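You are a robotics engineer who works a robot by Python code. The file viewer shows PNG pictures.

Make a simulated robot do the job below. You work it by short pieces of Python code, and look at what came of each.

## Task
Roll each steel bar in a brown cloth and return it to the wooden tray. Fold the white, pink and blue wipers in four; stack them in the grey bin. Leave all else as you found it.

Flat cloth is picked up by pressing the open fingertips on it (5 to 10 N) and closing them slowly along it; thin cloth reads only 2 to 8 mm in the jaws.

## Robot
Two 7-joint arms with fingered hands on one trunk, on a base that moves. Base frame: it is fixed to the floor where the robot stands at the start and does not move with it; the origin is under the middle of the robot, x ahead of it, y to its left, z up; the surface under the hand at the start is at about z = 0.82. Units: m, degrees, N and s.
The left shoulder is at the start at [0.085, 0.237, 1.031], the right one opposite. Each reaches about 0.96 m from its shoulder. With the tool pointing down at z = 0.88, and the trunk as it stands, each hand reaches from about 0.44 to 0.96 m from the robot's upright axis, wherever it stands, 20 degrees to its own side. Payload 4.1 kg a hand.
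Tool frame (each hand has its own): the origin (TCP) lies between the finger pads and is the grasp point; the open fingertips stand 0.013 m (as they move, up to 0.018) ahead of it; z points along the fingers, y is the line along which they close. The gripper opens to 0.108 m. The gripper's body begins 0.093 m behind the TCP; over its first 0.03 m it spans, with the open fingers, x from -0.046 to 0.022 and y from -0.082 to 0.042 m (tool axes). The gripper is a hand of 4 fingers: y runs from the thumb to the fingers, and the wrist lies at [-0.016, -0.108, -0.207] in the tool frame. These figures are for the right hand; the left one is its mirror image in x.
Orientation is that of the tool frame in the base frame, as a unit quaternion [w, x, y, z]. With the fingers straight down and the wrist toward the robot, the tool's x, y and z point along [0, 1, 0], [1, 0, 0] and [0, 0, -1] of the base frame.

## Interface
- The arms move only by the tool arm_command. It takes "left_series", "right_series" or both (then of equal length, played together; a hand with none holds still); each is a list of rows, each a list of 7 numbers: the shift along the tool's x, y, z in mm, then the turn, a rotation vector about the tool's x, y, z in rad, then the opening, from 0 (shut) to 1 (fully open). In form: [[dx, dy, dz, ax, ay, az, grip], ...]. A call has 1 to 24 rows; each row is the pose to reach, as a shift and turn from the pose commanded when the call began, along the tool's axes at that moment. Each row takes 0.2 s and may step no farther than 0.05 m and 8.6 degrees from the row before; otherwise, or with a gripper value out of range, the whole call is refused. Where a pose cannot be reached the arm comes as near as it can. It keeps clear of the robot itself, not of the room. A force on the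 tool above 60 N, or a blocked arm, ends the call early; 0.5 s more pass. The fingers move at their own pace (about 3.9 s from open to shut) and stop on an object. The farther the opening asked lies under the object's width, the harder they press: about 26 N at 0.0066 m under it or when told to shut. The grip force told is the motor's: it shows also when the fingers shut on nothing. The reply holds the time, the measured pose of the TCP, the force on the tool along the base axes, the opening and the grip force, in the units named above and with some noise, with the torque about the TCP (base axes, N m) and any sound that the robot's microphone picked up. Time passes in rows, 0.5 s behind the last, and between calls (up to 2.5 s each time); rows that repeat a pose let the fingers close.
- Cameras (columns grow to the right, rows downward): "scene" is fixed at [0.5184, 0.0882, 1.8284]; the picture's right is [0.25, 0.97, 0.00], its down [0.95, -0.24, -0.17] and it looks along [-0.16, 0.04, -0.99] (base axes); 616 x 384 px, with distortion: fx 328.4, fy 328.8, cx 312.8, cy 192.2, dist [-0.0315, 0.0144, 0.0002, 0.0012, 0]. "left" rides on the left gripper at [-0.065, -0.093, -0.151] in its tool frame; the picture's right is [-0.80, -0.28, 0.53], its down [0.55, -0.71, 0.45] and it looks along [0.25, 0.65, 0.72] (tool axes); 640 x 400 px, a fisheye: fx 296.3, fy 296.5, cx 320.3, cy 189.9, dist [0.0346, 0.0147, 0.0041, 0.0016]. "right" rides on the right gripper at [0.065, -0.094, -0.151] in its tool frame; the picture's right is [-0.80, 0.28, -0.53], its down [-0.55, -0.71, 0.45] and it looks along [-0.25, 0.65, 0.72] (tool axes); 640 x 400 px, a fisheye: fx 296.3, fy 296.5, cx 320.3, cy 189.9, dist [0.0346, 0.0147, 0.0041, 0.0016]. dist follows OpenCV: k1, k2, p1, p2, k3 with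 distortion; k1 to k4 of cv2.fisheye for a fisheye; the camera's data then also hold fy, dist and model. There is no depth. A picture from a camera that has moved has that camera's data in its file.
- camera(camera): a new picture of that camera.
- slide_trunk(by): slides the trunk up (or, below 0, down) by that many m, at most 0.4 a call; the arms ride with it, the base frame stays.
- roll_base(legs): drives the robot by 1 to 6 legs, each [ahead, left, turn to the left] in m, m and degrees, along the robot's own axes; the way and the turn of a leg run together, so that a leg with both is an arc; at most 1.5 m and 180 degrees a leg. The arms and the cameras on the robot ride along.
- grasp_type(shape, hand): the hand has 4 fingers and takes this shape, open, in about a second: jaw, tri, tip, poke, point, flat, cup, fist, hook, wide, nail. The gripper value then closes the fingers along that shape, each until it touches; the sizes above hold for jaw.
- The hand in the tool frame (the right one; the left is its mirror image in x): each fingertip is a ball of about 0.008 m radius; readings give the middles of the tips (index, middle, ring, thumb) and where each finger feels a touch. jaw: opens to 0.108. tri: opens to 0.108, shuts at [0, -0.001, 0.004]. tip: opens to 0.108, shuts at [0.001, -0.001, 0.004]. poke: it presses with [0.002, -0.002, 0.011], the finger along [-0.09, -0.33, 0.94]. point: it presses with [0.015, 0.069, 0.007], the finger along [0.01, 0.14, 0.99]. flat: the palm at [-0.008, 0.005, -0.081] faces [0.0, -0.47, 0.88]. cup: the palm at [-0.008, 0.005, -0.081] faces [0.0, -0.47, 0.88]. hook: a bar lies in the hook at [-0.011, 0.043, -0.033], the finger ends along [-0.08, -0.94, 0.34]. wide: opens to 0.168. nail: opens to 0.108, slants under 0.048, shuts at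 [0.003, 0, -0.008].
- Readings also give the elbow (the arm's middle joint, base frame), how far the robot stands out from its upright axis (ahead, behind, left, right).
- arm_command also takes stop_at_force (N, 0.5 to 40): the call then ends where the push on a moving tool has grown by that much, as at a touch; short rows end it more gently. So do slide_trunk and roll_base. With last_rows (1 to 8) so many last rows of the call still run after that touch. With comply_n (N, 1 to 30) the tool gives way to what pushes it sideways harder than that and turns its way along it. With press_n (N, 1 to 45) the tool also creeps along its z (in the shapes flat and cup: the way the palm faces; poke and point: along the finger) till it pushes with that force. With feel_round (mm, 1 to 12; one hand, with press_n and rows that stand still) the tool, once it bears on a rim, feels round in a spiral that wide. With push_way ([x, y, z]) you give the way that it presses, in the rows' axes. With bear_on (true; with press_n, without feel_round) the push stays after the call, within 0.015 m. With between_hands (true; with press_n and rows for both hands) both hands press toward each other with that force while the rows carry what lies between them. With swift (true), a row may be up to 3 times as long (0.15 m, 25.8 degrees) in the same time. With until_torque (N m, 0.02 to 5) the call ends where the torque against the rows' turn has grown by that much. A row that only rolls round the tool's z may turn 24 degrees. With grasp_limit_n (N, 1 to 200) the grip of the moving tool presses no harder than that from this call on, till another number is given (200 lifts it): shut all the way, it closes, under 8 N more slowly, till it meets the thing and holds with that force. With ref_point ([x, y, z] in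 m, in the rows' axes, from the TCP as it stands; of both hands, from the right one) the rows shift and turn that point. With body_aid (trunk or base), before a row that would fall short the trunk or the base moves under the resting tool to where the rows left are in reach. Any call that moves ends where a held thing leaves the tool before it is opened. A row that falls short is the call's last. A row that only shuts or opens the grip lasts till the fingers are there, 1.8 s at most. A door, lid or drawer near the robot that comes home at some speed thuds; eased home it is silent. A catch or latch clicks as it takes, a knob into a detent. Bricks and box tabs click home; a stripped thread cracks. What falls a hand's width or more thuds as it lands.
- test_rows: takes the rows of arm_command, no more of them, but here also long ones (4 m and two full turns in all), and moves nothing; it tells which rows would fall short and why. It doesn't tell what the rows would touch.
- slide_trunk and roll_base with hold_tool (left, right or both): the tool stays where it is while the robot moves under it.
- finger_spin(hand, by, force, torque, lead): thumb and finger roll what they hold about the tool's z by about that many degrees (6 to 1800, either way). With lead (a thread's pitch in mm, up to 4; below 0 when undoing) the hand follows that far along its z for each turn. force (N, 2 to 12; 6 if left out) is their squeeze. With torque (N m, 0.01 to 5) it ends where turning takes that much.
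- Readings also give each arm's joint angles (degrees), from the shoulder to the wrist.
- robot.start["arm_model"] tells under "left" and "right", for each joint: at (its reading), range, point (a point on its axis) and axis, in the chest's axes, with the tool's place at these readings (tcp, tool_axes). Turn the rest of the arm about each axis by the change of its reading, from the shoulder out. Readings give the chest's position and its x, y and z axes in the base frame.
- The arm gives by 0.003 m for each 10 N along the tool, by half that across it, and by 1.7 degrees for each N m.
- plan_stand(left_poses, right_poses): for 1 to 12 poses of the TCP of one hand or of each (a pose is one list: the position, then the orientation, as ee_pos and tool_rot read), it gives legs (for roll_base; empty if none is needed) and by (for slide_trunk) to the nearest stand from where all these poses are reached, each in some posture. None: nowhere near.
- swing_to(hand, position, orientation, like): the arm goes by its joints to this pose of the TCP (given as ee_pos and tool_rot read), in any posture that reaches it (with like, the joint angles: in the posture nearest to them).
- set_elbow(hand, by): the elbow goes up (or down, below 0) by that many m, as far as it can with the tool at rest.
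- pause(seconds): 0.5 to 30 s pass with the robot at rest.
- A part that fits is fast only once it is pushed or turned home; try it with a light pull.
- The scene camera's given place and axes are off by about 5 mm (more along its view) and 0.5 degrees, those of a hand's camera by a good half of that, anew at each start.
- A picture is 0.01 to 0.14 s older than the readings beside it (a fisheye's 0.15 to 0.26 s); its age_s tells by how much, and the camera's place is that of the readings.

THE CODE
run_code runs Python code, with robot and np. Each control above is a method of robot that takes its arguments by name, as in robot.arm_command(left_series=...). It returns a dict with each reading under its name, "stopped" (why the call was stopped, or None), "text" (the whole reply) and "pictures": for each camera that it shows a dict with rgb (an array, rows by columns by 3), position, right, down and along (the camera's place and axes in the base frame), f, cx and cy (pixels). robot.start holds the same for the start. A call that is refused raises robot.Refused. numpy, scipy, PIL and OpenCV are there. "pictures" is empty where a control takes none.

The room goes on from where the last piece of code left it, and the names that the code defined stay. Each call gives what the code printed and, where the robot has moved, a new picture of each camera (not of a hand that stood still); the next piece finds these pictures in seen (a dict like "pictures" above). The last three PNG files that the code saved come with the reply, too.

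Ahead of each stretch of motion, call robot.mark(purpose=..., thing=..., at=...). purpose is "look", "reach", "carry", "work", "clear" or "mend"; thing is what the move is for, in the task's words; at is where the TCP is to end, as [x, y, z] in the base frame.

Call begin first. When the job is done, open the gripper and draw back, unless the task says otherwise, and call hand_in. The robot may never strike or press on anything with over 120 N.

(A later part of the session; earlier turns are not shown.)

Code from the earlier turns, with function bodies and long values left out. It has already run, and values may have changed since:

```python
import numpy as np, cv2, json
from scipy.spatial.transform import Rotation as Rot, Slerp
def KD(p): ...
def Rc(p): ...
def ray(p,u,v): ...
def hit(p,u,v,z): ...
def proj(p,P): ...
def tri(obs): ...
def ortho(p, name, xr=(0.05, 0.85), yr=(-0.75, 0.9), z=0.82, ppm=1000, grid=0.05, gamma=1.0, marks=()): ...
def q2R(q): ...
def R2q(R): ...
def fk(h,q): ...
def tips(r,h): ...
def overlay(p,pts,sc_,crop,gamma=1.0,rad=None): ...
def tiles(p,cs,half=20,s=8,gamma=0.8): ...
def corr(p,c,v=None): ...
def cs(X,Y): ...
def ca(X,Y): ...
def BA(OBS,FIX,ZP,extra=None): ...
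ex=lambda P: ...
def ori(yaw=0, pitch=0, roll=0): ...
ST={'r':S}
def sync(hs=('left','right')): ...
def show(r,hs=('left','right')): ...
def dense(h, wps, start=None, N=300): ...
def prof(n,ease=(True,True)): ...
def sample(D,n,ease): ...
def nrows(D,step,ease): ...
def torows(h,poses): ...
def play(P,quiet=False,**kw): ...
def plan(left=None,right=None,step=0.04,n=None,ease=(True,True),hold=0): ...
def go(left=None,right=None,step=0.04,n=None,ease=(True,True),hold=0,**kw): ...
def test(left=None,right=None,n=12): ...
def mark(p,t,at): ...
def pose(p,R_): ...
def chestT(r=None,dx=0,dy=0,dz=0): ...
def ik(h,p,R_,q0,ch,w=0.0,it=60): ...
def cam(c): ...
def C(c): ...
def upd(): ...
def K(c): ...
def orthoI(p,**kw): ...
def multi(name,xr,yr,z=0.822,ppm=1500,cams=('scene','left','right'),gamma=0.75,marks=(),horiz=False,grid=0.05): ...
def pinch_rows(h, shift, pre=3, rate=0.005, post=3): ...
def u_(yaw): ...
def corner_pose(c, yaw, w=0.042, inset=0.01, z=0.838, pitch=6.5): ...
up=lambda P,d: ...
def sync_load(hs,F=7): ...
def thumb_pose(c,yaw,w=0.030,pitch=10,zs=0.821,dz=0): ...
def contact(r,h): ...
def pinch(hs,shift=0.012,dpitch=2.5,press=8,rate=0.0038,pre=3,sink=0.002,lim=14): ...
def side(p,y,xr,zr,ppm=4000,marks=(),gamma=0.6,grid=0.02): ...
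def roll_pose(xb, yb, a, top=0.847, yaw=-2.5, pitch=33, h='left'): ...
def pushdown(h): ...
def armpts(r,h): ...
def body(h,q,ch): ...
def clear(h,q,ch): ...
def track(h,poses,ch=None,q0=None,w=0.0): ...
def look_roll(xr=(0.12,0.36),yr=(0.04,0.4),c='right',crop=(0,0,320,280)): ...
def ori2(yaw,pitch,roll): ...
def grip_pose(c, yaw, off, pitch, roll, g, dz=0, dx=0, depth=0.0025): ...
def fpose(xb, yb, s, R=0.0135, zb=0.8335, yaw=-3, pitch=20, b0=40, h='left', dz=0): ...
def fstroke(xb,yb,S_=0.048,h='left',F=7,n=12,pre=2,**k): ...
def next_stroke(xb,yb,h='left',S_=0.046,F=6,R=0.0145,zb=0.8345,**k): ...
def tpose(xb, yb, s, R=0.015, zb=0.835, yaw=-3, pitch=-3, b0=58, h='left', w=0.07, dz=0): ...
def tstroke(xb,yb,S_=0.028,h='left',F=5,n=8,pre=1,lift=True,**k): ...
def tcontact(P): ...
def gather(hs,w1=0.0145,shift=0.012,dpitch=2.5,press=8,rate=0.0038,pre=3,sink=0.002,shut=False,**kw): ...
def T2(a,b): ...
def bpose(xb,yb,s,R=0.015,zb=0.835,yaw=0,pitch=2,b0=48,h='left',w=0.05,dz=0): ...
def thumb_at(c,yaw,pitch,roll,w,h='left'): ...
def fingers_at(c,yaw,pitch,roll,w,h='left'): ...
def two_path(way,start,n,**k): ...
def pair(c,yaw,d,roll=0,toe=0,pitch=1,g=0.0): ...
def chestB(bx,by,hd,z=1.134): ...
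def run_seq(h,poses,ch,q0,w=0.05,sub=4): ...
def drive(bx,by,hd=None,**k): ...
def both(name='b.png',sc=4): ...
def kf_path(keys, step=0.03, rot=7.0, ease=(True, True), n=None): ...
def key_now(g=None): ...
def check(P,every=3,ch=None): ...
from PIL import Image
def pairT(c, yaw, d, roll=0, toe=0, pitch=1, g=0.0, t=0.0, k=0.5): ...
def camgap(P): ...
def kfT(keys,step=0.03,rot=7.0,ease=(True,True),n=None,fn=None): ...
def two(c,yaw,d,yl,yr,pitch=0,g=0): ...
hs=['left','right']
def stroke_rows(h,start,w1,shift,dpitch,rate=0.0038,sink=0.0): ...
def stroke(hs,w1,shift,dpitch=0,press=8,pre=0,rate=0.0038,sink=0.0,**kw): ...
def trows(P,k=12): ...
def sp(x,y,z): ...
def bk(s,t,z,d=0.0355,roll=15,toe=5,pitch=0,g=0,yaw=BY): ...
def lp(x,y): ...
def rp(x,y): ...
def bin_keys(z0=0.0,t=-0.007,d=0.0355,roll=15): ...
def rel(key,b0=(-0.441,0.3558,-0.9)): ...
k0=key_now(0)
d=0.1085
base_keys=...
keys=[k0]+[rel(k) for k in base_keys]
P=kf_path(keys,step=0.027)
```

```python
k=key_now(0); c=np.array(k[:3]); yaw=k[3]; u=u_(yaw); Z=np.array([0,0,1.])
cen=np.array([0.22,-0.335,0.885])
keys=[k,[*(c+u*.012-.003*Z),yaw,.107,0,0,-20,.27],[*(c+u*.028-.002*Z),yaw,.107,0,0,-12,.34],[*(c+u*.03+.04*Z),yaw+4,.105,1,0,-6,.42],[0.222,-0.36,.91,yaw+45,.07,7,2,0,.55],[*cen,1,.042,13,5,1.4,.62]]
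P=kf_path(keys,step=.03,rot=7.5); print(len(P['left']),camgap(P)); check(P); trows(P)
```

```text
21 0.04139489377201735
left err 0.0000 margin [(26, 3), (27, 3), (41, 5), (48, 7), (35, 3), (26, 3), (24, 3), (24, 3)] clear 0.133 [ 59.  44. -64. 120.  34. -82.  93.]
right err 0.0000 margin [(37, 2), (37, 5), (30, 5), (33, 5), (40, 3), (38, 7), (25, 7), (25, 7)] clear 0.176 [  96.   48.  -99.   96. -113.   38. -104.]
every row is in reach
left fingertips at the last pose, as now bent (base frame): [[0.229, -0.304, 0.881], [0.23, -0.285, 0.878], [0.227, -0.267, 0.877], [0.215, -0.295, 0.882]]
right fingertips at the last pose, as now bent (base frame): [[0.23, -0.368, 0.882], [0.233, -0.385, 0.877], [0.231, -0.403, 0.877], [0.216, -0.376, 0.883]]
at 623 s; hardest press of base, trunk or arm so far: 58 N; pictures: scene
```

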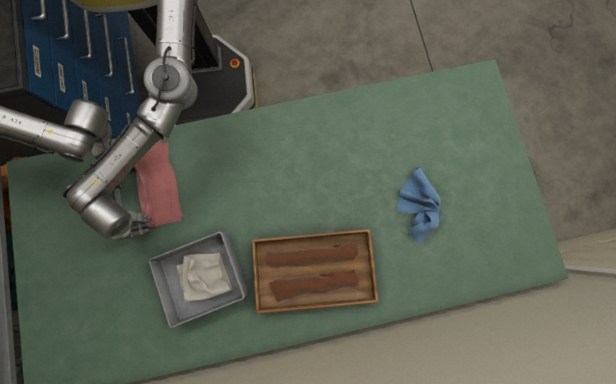

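```python
mark('reach','pink wiper',cen)
r=play(P,grasp_limit_n=200)
both(); multi('m.png',(0.04,0.40),(-0.46,-0.21),z=0.825,ppm=1700,horiz=True)
```

```text
t 628.2 stopped: None | base [-0.4157, -0.2657, -7.8] chest z 1.1334
  left [0.2194, -0.2935, 0.8823] yaw/pitch/roll [ -4.    1.2 -12.7] F [0.5, 2.2, 1.4] T [-0.26, 0.2, -0.12] w 0.0666 gf 0.1 elb [0.029, 0.1, 1.009] q [56.8, 42.5, -61.3, 119.7, 33.0, -83.8, 90.4]
  right [0.2205, -0.3774, 0.8822] yaw/pitch/roll [ 6.2  1.  13.2] F [0.4, 0.1, -0.9] T [-0.08, -0.09, -0.01] w 0.0674 gf 0.0 elb [-0.036, -0.65, 1.303] q [109.7, 41.9, -119.4, 94.8, -109.5, 23.9, -93.8]
  * left joints allow a turn about the tool's z of [240.0, -40.0]
  * right joints allow a turn about the tool's z of [360.0, -10.0]
  * hardest press of base, trunk or arm so far 58 N
  * stops so far 1
at 628 s; hardest press of base, trunk or arm so far: 58 N; pictures: scene, right, left, b.png, m.png
```

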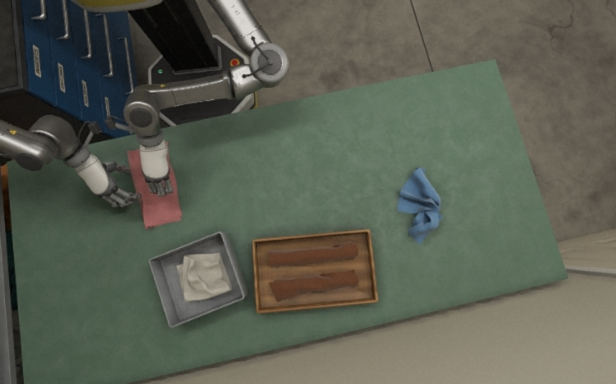

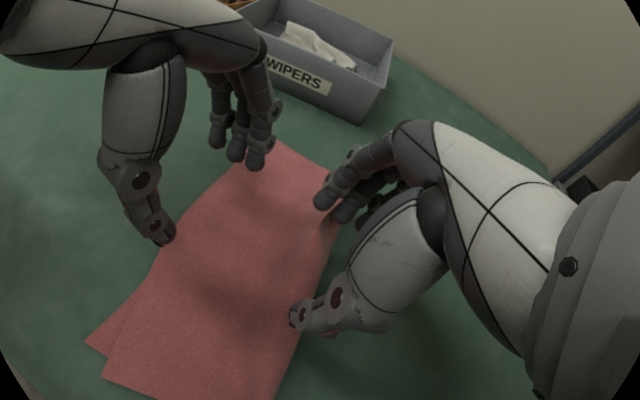

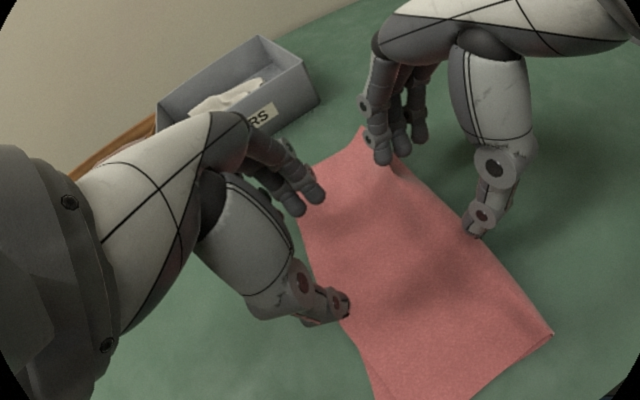

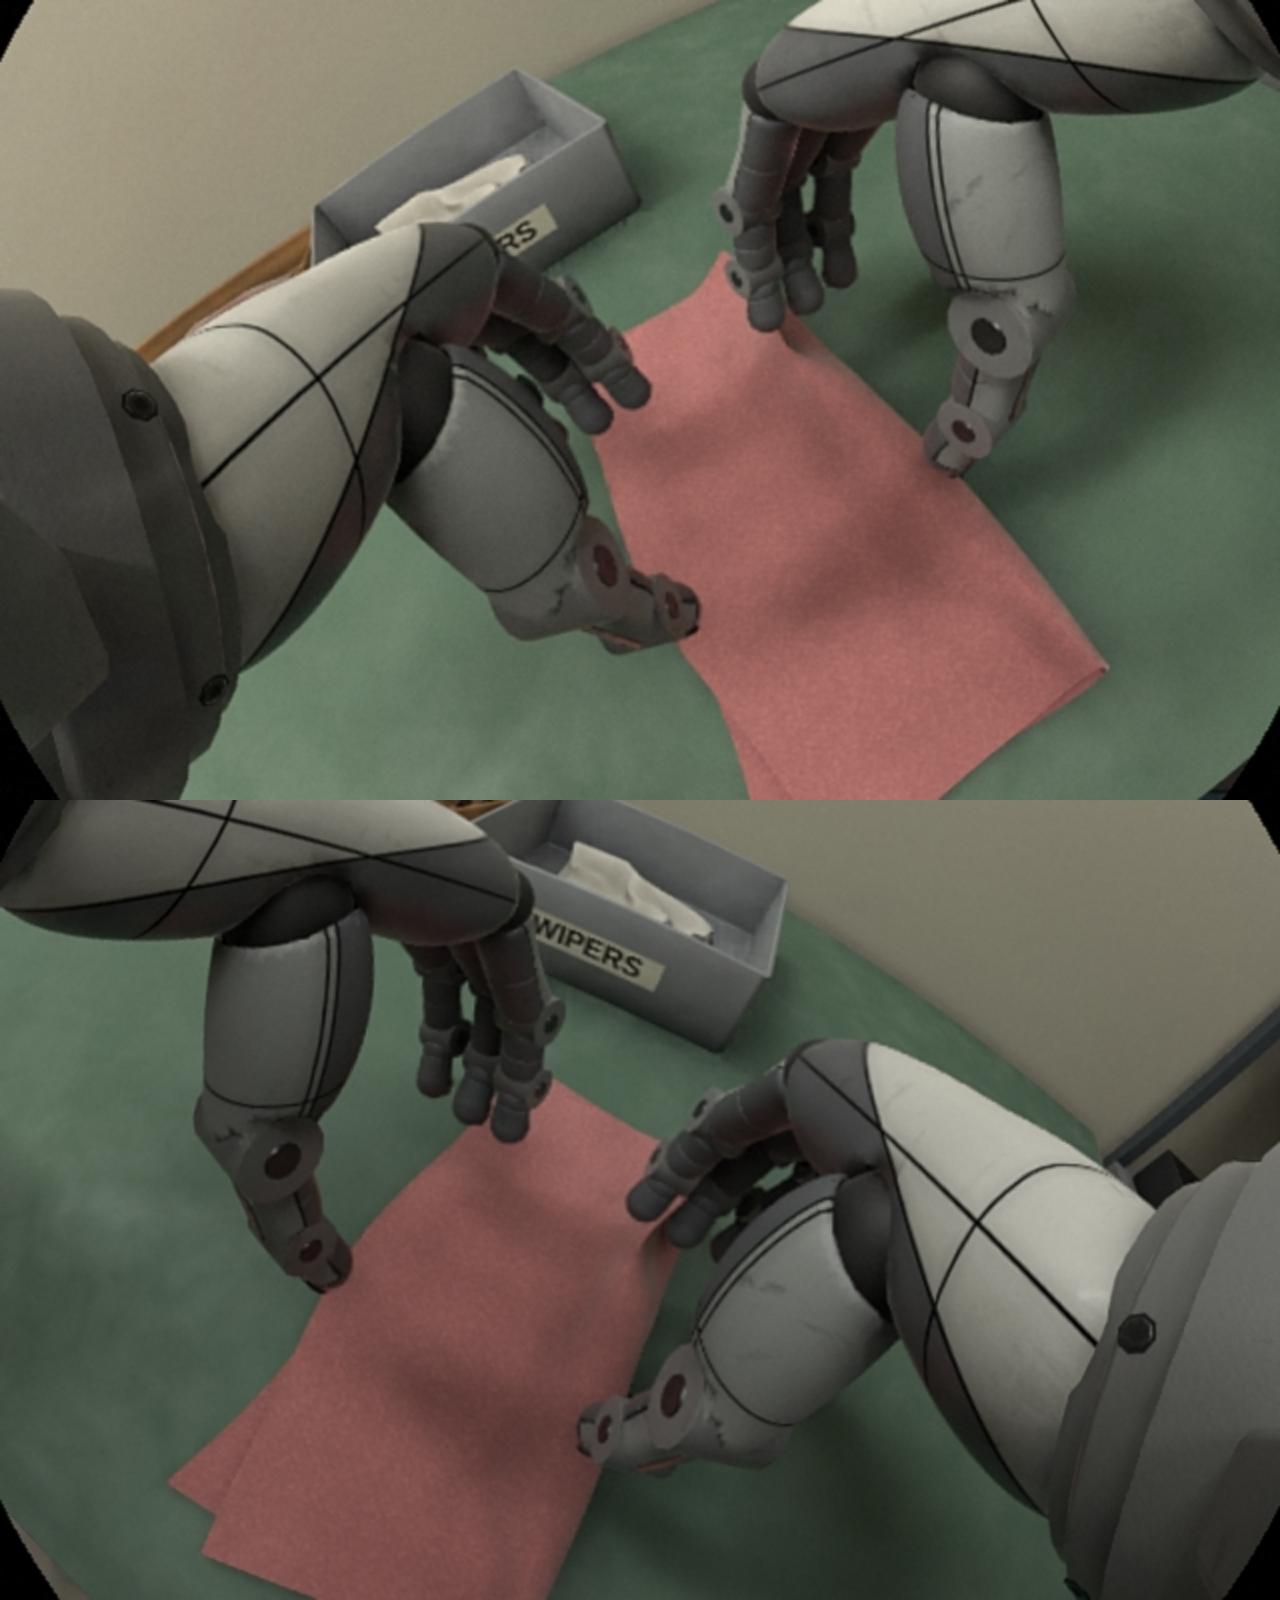

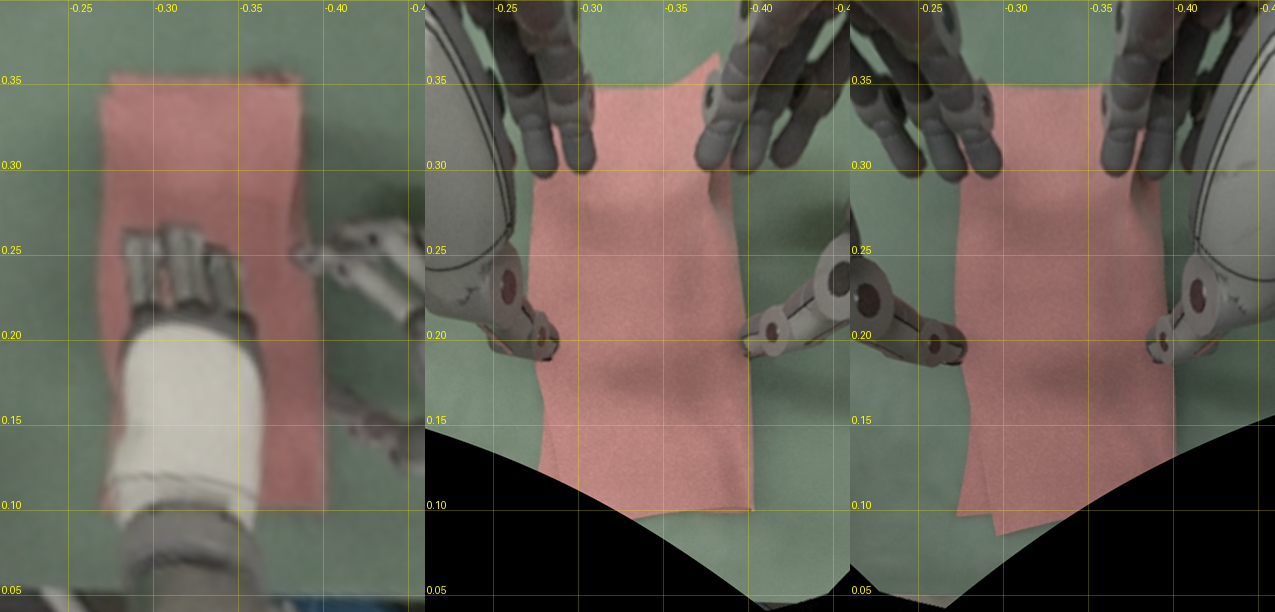

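```python
c=np.array([0.224,-0.3425,0.838])
keys=[key_now(),[*c,2,0.0345,15.7,5,2.4,0.075/0.108]]
P=kf_path(keys,step=0.016); print(len(P['left']),camgap(P)); 
assert camgap(P)>=0.039
mark('reach','pink wiper',c)
r=play(P)
mark('work','pink wiper',c)
r=stroke(hs,0.020,-0.005,1.5,press=10,pre=3,sink=0.001)
both()
```

```text
5 0.04095249471185333
t 629.7 stopped: None | base [-0.4157, -0.2657, -7.8] chest z 1.1336
  left [0.2222, -0.3081, 0.8367] yaw/pitch/roll [ -3.    1.9 -15.2] F [2.0, 2.8, 2.2] T [-0.34, 0.22, -0.19] w 0.0763 gf 0.0 elb [0.016, 0.09, 0.973] q [52.1, 39.2, -63.3, 115.6, 25.6, -79.2, 92.2]
  right [0.2238, -0.3774, 0.8365] yaw/pitch/roll [ 7.   1.9 15.8] F [-0.6, -0.3, 1.2] T [0.1, -0.04, -0.08] w 0.0761 gf 0.0 elb [-0.025, -0.662, 1.256] q [101.9, 41.5, -115.5, 93.2, -120.3, 23.3, -87.9]
  * left joints allow a turn about the tool's z of [70.0, -40.0]
  * right joints allow a turn about the tool's z of [360.0, -150.0]
  * hardest press of base, trunk or arm so far 58 N
  * stops so far 1
t 633.8 stopped: None | base [-0.4156, -0.2656, -7.8] chest z 1.1336
  left [0.2185, -0.3097, 0.8359] yaw/pitch/roll [ -3.9   4.5 -15.2] F [4.5, 1.3, 12.2] T [0.05, -0.15, -0.33] w 0.021 gf 0.0 elb [0.0121, 0.091, 0.966] q [51.0, 38.9, -64.0, 116.4, 21.6, -79.0, 92.8]
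  right [0.221, -0.3767, 0.8359] yaw/pitch/roll [ 8.1  4.4 15.1] F [4.3, 1.1, 11.7] T [-0.01, -0.37, 0.26] w 0.0158 gf 1.7 elb [-0.027, -0.674, 1.244] q [99.4, 42.9, -111.4, 96.0, -128.3, 27.3, -84.0]
  * right_touch [None, None, [-0.0312, 0.0143, 0.0095], None]
  * left joints allow a turn about the tool's z of [70.0, -40.0]
  * right joints allow a turn about the tool's z of [360.0, -150.0]
  * hardest press of base, trunk or arm so far 58 N
  * stops so far 1
left [[-0.0088, 0.0172, 0.0039], [0.0105, 0.017, 0.0037], [0.0269, 0.0193, 0.0007], [0.0005, -0.0175, 0.0035]] tips [[0.2353, -0.32, 0.8358], [0.2363, -0.3014, 0.8309], [0.2395, -0.2849, 0.8296], [0.2013, -0.3093, 0.8311]]
right [[0.0097, 0.0142, 0.0039], [-0.0106, 0.0154, 0.0037], [-0.0267, 0.0153, 0.0012], [0.0009, -0.0104, 0.0009]] tips [[0.2339, -0.3647, 0.8357], [0.2378, -0.384, 0.8307], [0.2398, -0.4, 0.8289], [0.2106, -0.3769, 0.8345]]
at 634 s; hardest press of base, trunk or arm so far: 58 N; pictures: scene, right, left, b.png
```

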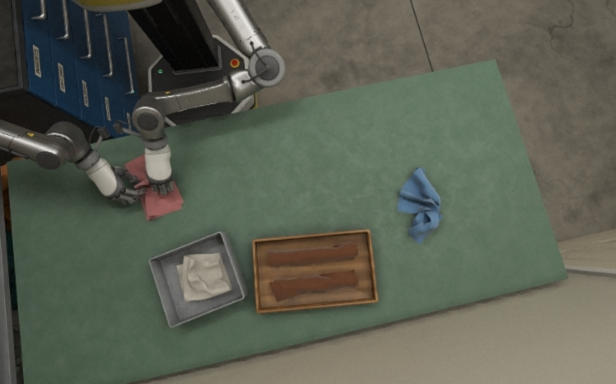

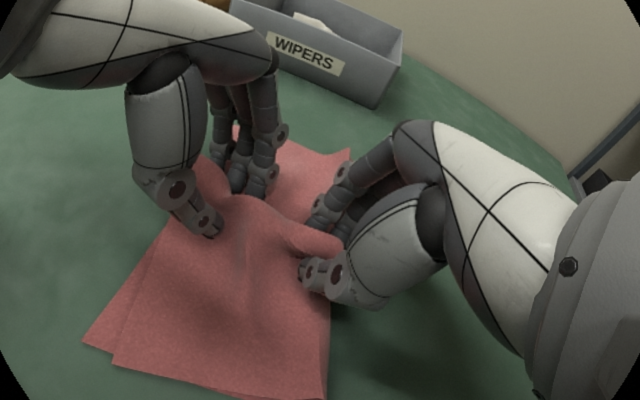

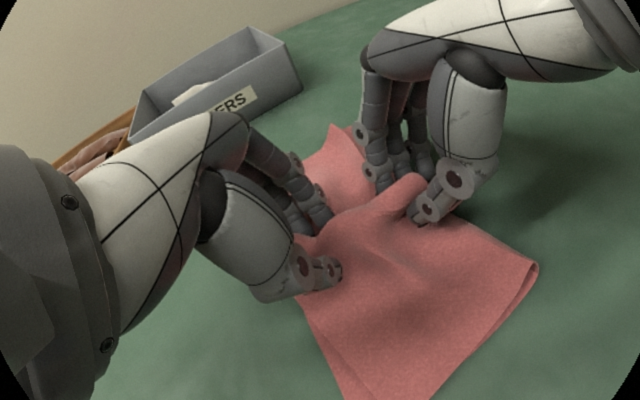

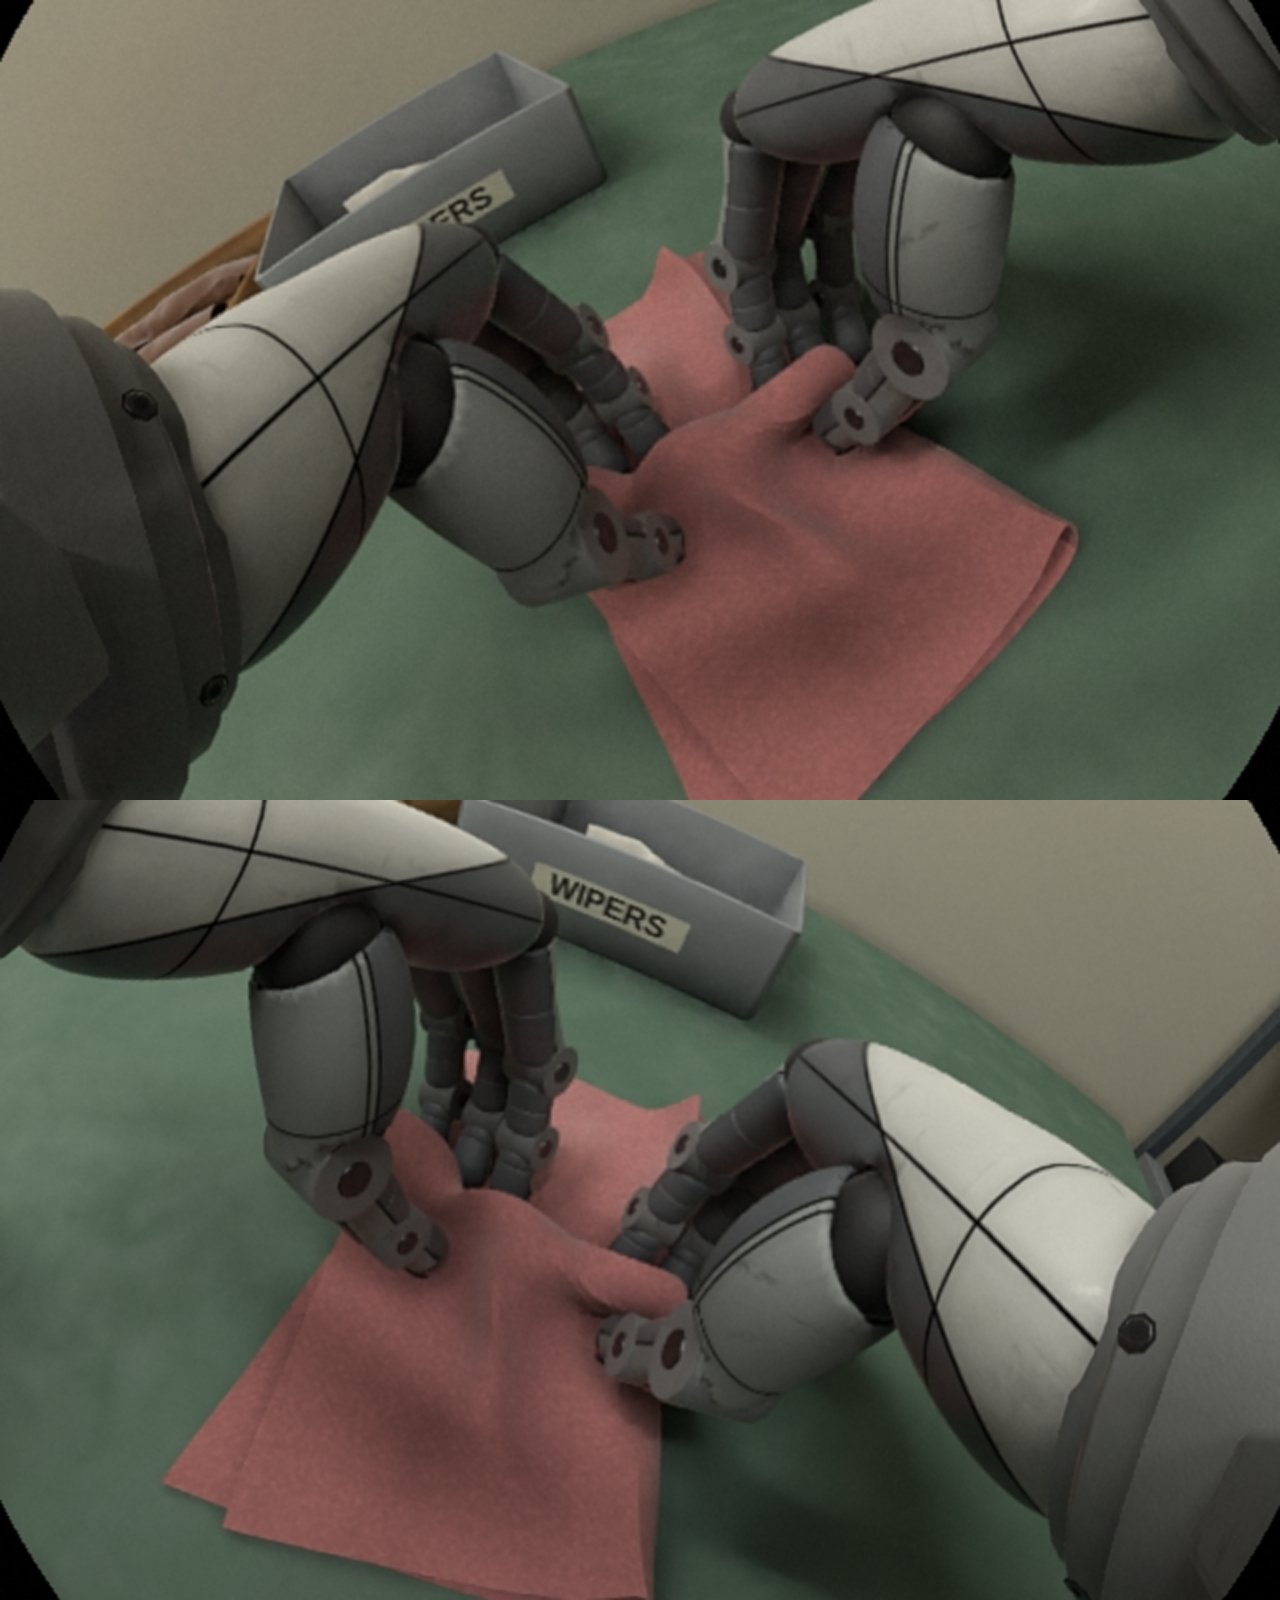

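```python
both(); multi('m.png',(0.04,0.40),(-0.46,-0.21),z=0.823,ppm=1700,horiz=True)
Image.fromarray(np.vstack([overlay(K('right'),[],5,(140,130,380,290),0.75),overlay(K('left'),[],5,(260,120,500,280),0.75)])).save('z.png')
```

```text
at 634 s; hardest press of base, trunk or arm so far: 58 N; pictures: b.png, m.png, z.png
```

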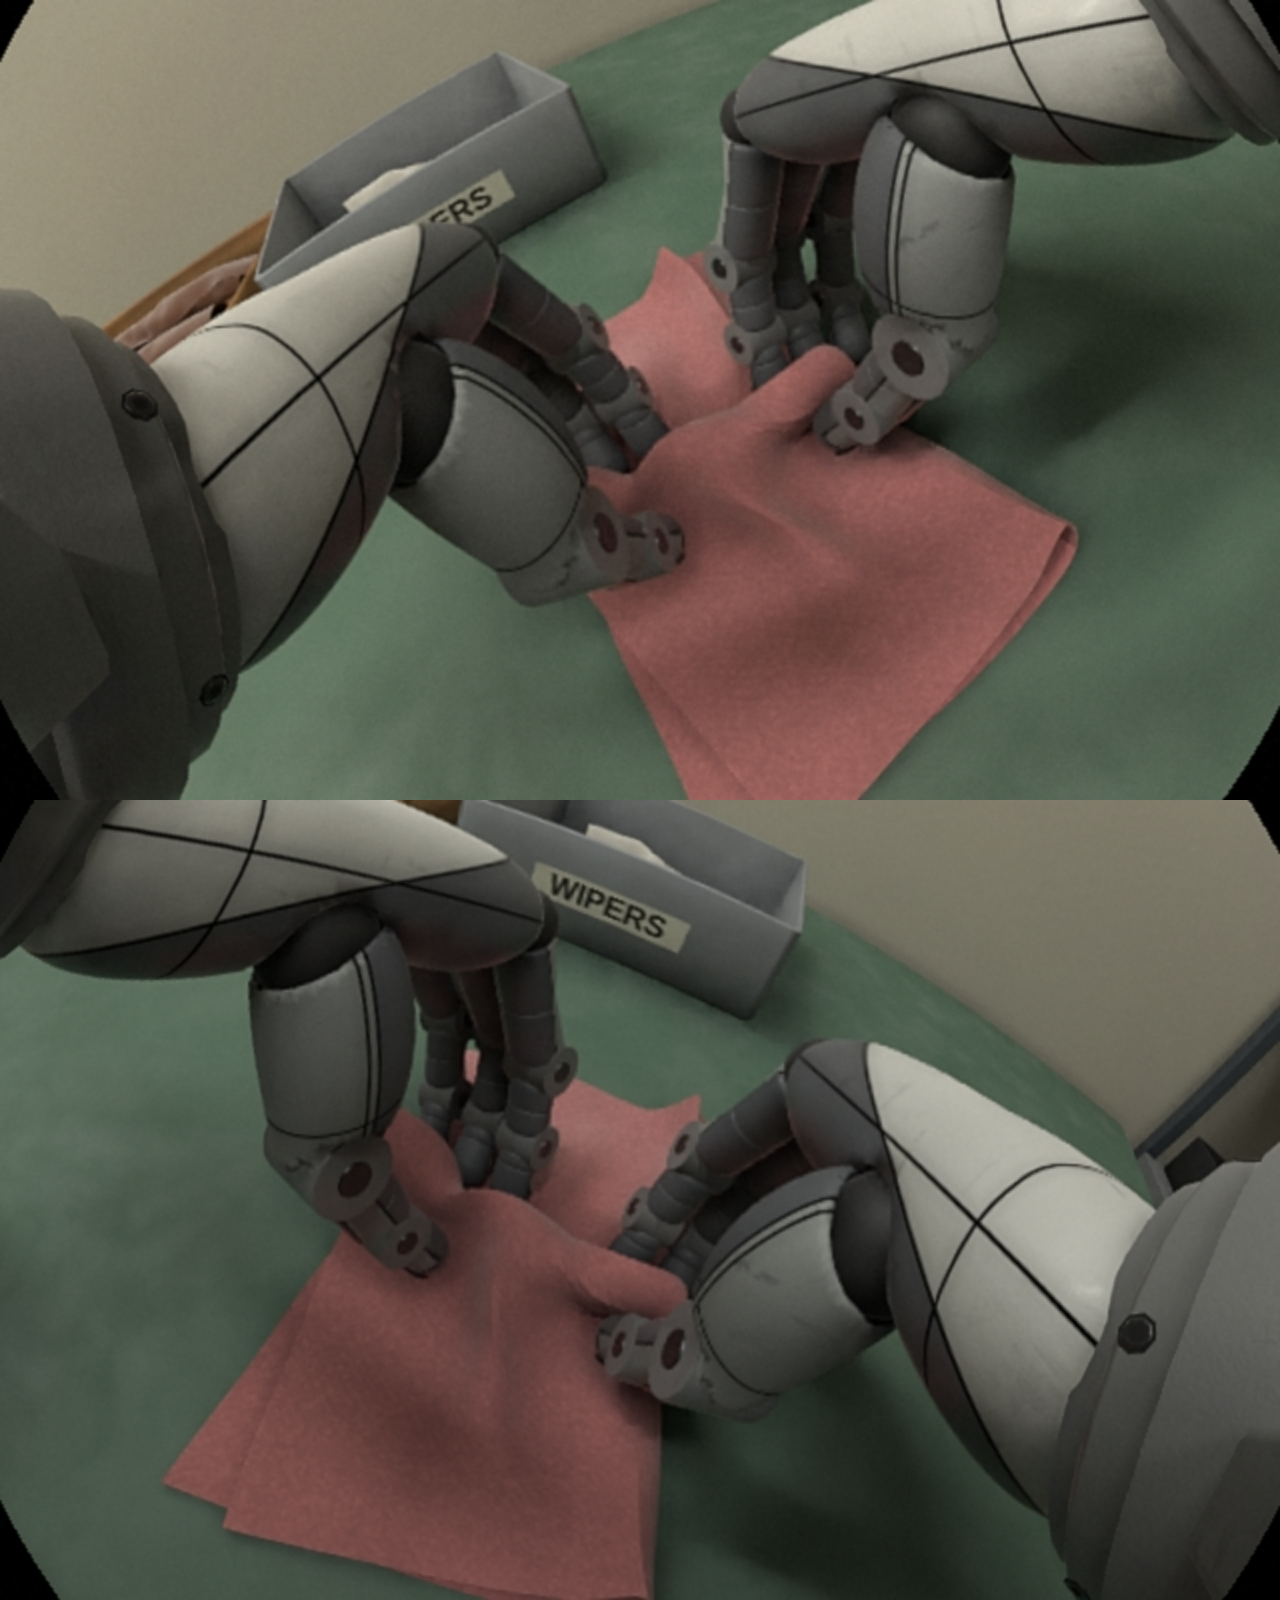

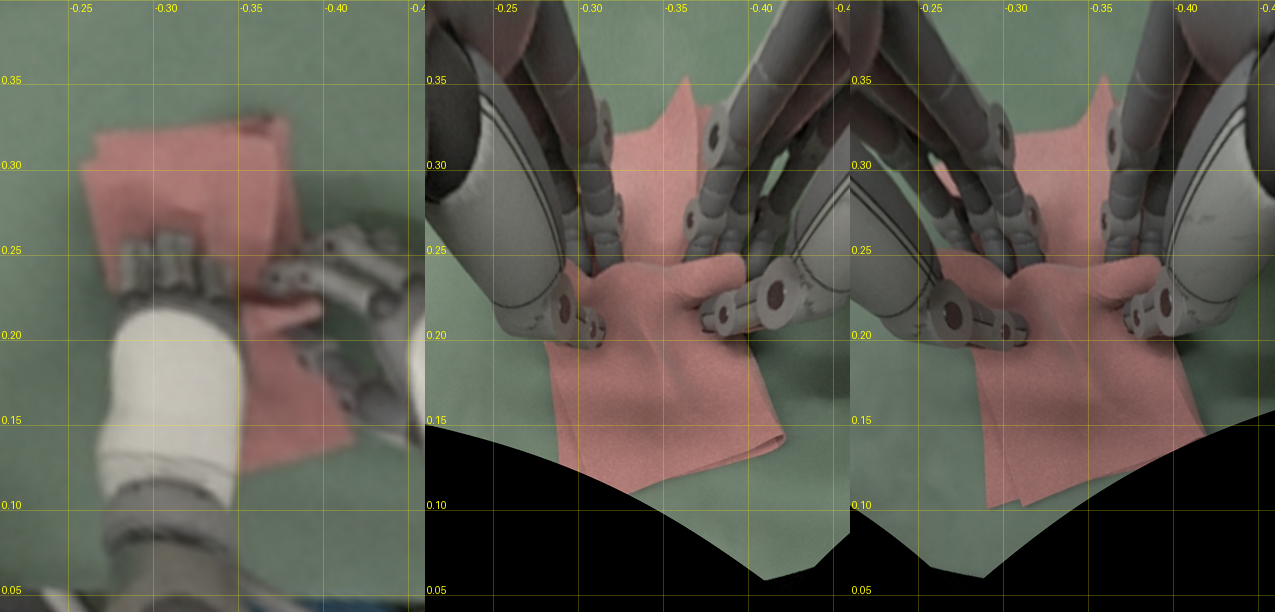

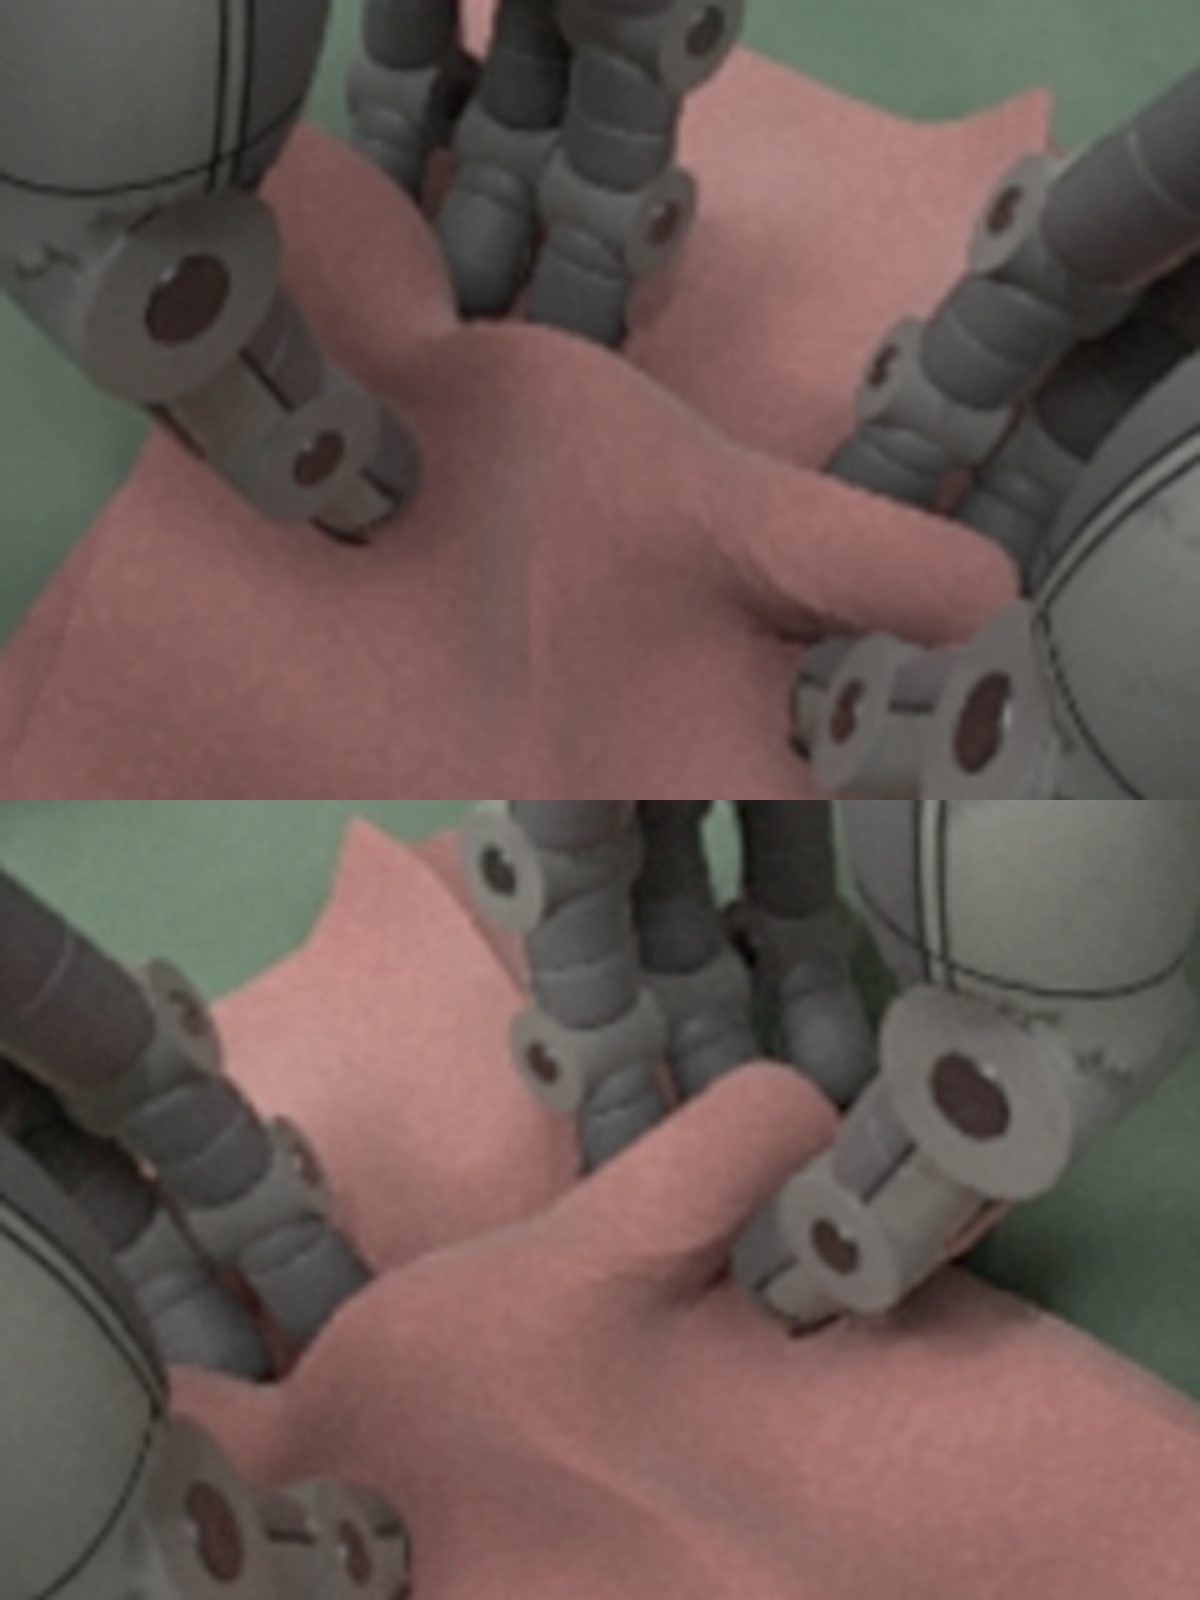

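```python
r=gather(hs,w1=0.020,shift=0,dpitch=0.5,press=7,pre=0,sink=0,shut=True,grasp_limit_n=14)
print([r[h+'_gripper_width'] for h in hs])
if min(r[h+'_gripper_width'] for h in hs)>0.008:
    k=key_now(0); k1=[k[0],k[1],0.88,k[3],0.0347,15.7,5,2,0]
    mark('work','pink wiper',k1[:3])
    P=kf_path([k,k1],step=0.014); print(camgap(P)); r=play(P)
both()
```

```text
t 635.8 stopped: None | base [-0.4157, -0.2657, -7.8] chest z 1.1336
  left [0.2176, -0.3092, 0.8374] yaw/pitch/roll [ -4.    4.5 -15.3] F [2.6, 1.3, 8.0] T [-0.32, -0.12, -0.27] w 0.0 gf 13.6 elb [0.012, 0.092, 0.967] q [51.1, 39.0, -63.9, 116.7, 21.9, -79.3, 92.8]
  right [0.2201, -0.377, 0.8367] yaw/pitch/roll [ 8.2  4.5 15.4] F [2.9, 1.6, 8.3] T [-0.03, -0.18, 0.2] w 0.0092 gf 14.0 elb [-0.028, -0.676, 1.244] q [99.4, 43.2, -111.3, 96.2, -128.2, 26.9, -84.1]
  * left_mean force [2.87, 1.93, 8.57]
  * right_mean force [2.76, 0.09, 7.28]
  * right_touch [None, None, [-0.0311, 0.0077, 0.0085], None]
  * left joints allow a turn about the tool's z of [70.0, -40.0]
  * right joints allow a turn about the tool's z of [360.0, -150.0]
  * hardest press of base, trunk or arm so far 58 N
  * stops so far 1
left [[-0.0093, 0.0033, 0.0054], [0.0108, 0.0068, 0.0051], [0.028, 0.001, 0.001], [0.0004, -0.0107, 0.0033]] tips z [0.8349 0.8302 0.8291 0.8333]
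right [[0.0077, 0.0107, 0.0039], [-0.0094, 0.0114, 0.0036], [-0.0288, 0.0094, 0.0], [0.0022, -0.0059, 0.0011]] tips z [0.8358 0.8316 0.8297 0.8358]
[0.0, 0.0092]
at 636 s; hardest press of base, trunk or arm so far: 58 N; pictures: scene, right, left, b.png
```

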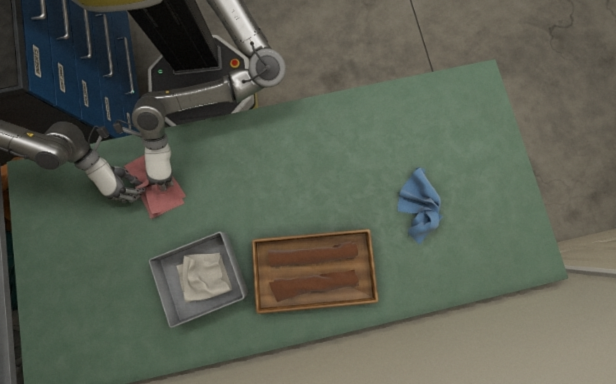

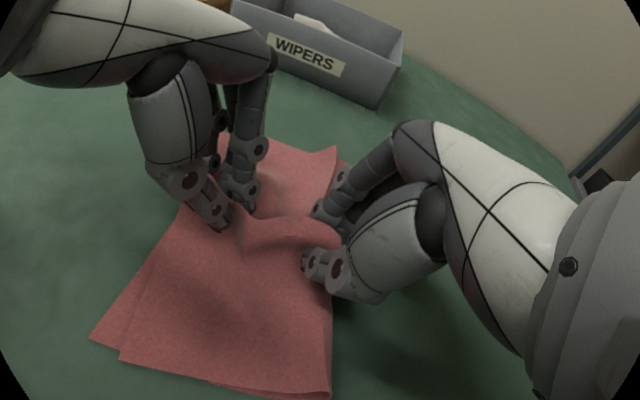

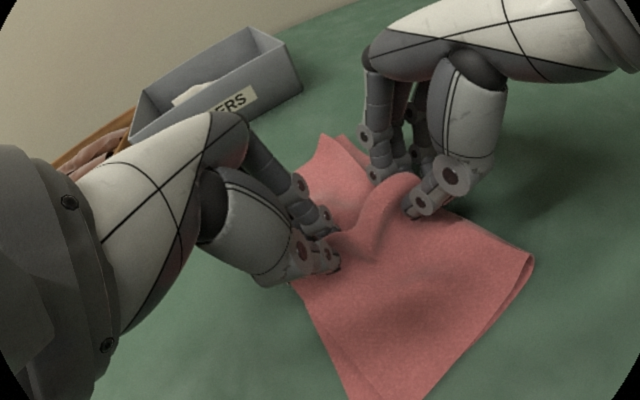

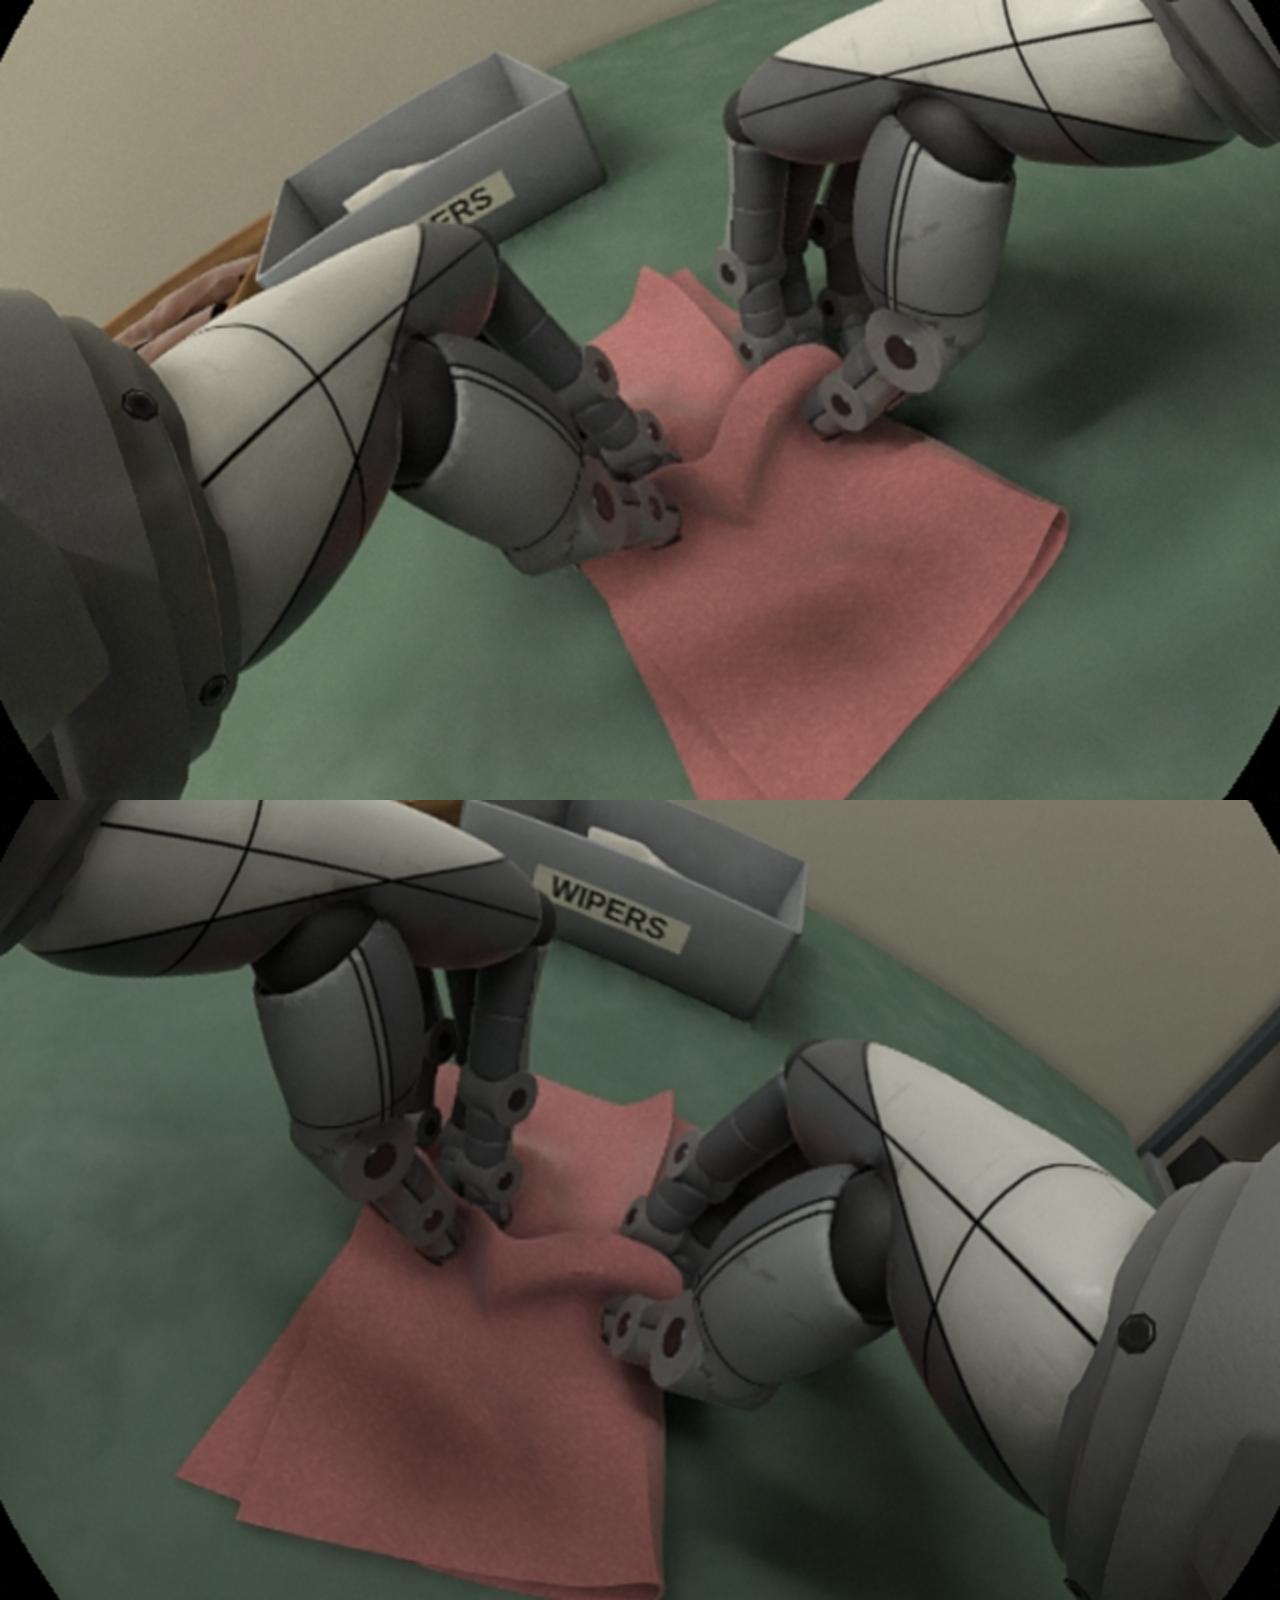

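```python
both(); multi('m.png',(0.06,0.38),(-0.45,-0.22),z=0.823,ppm=1900,horiz=True,grid=0.02)
Image.fromarray(np.vstack([overlay(K('right'),[],5,(140,130,380,290),0.75),overlay(K('left'),[],5,(260,130,500,290),0.75)])).save('z.png')
for h in hs: print(tips(ST['r'],h).round(4))
```

```text
[[ 0.2206 -0.3198  0.8349]
 [ 0.2254 -0.3005  0.8302]
 [ 0.2206 -0.2826  0.8291]
 [ 0.2072 -0.3092  0.8333]]
[[ 0.2298 -0.3673  0.8358]
 [ 0.2328 -0.3836  0.8316]
 [ 0.2334 -0.4033  0.8297]
 [ 0.214  -0.3753  0.8358]]
at 636 s; hardest press of base, trunk or arm so far: 58 N; pictures: b.png, m.png, z.png
```

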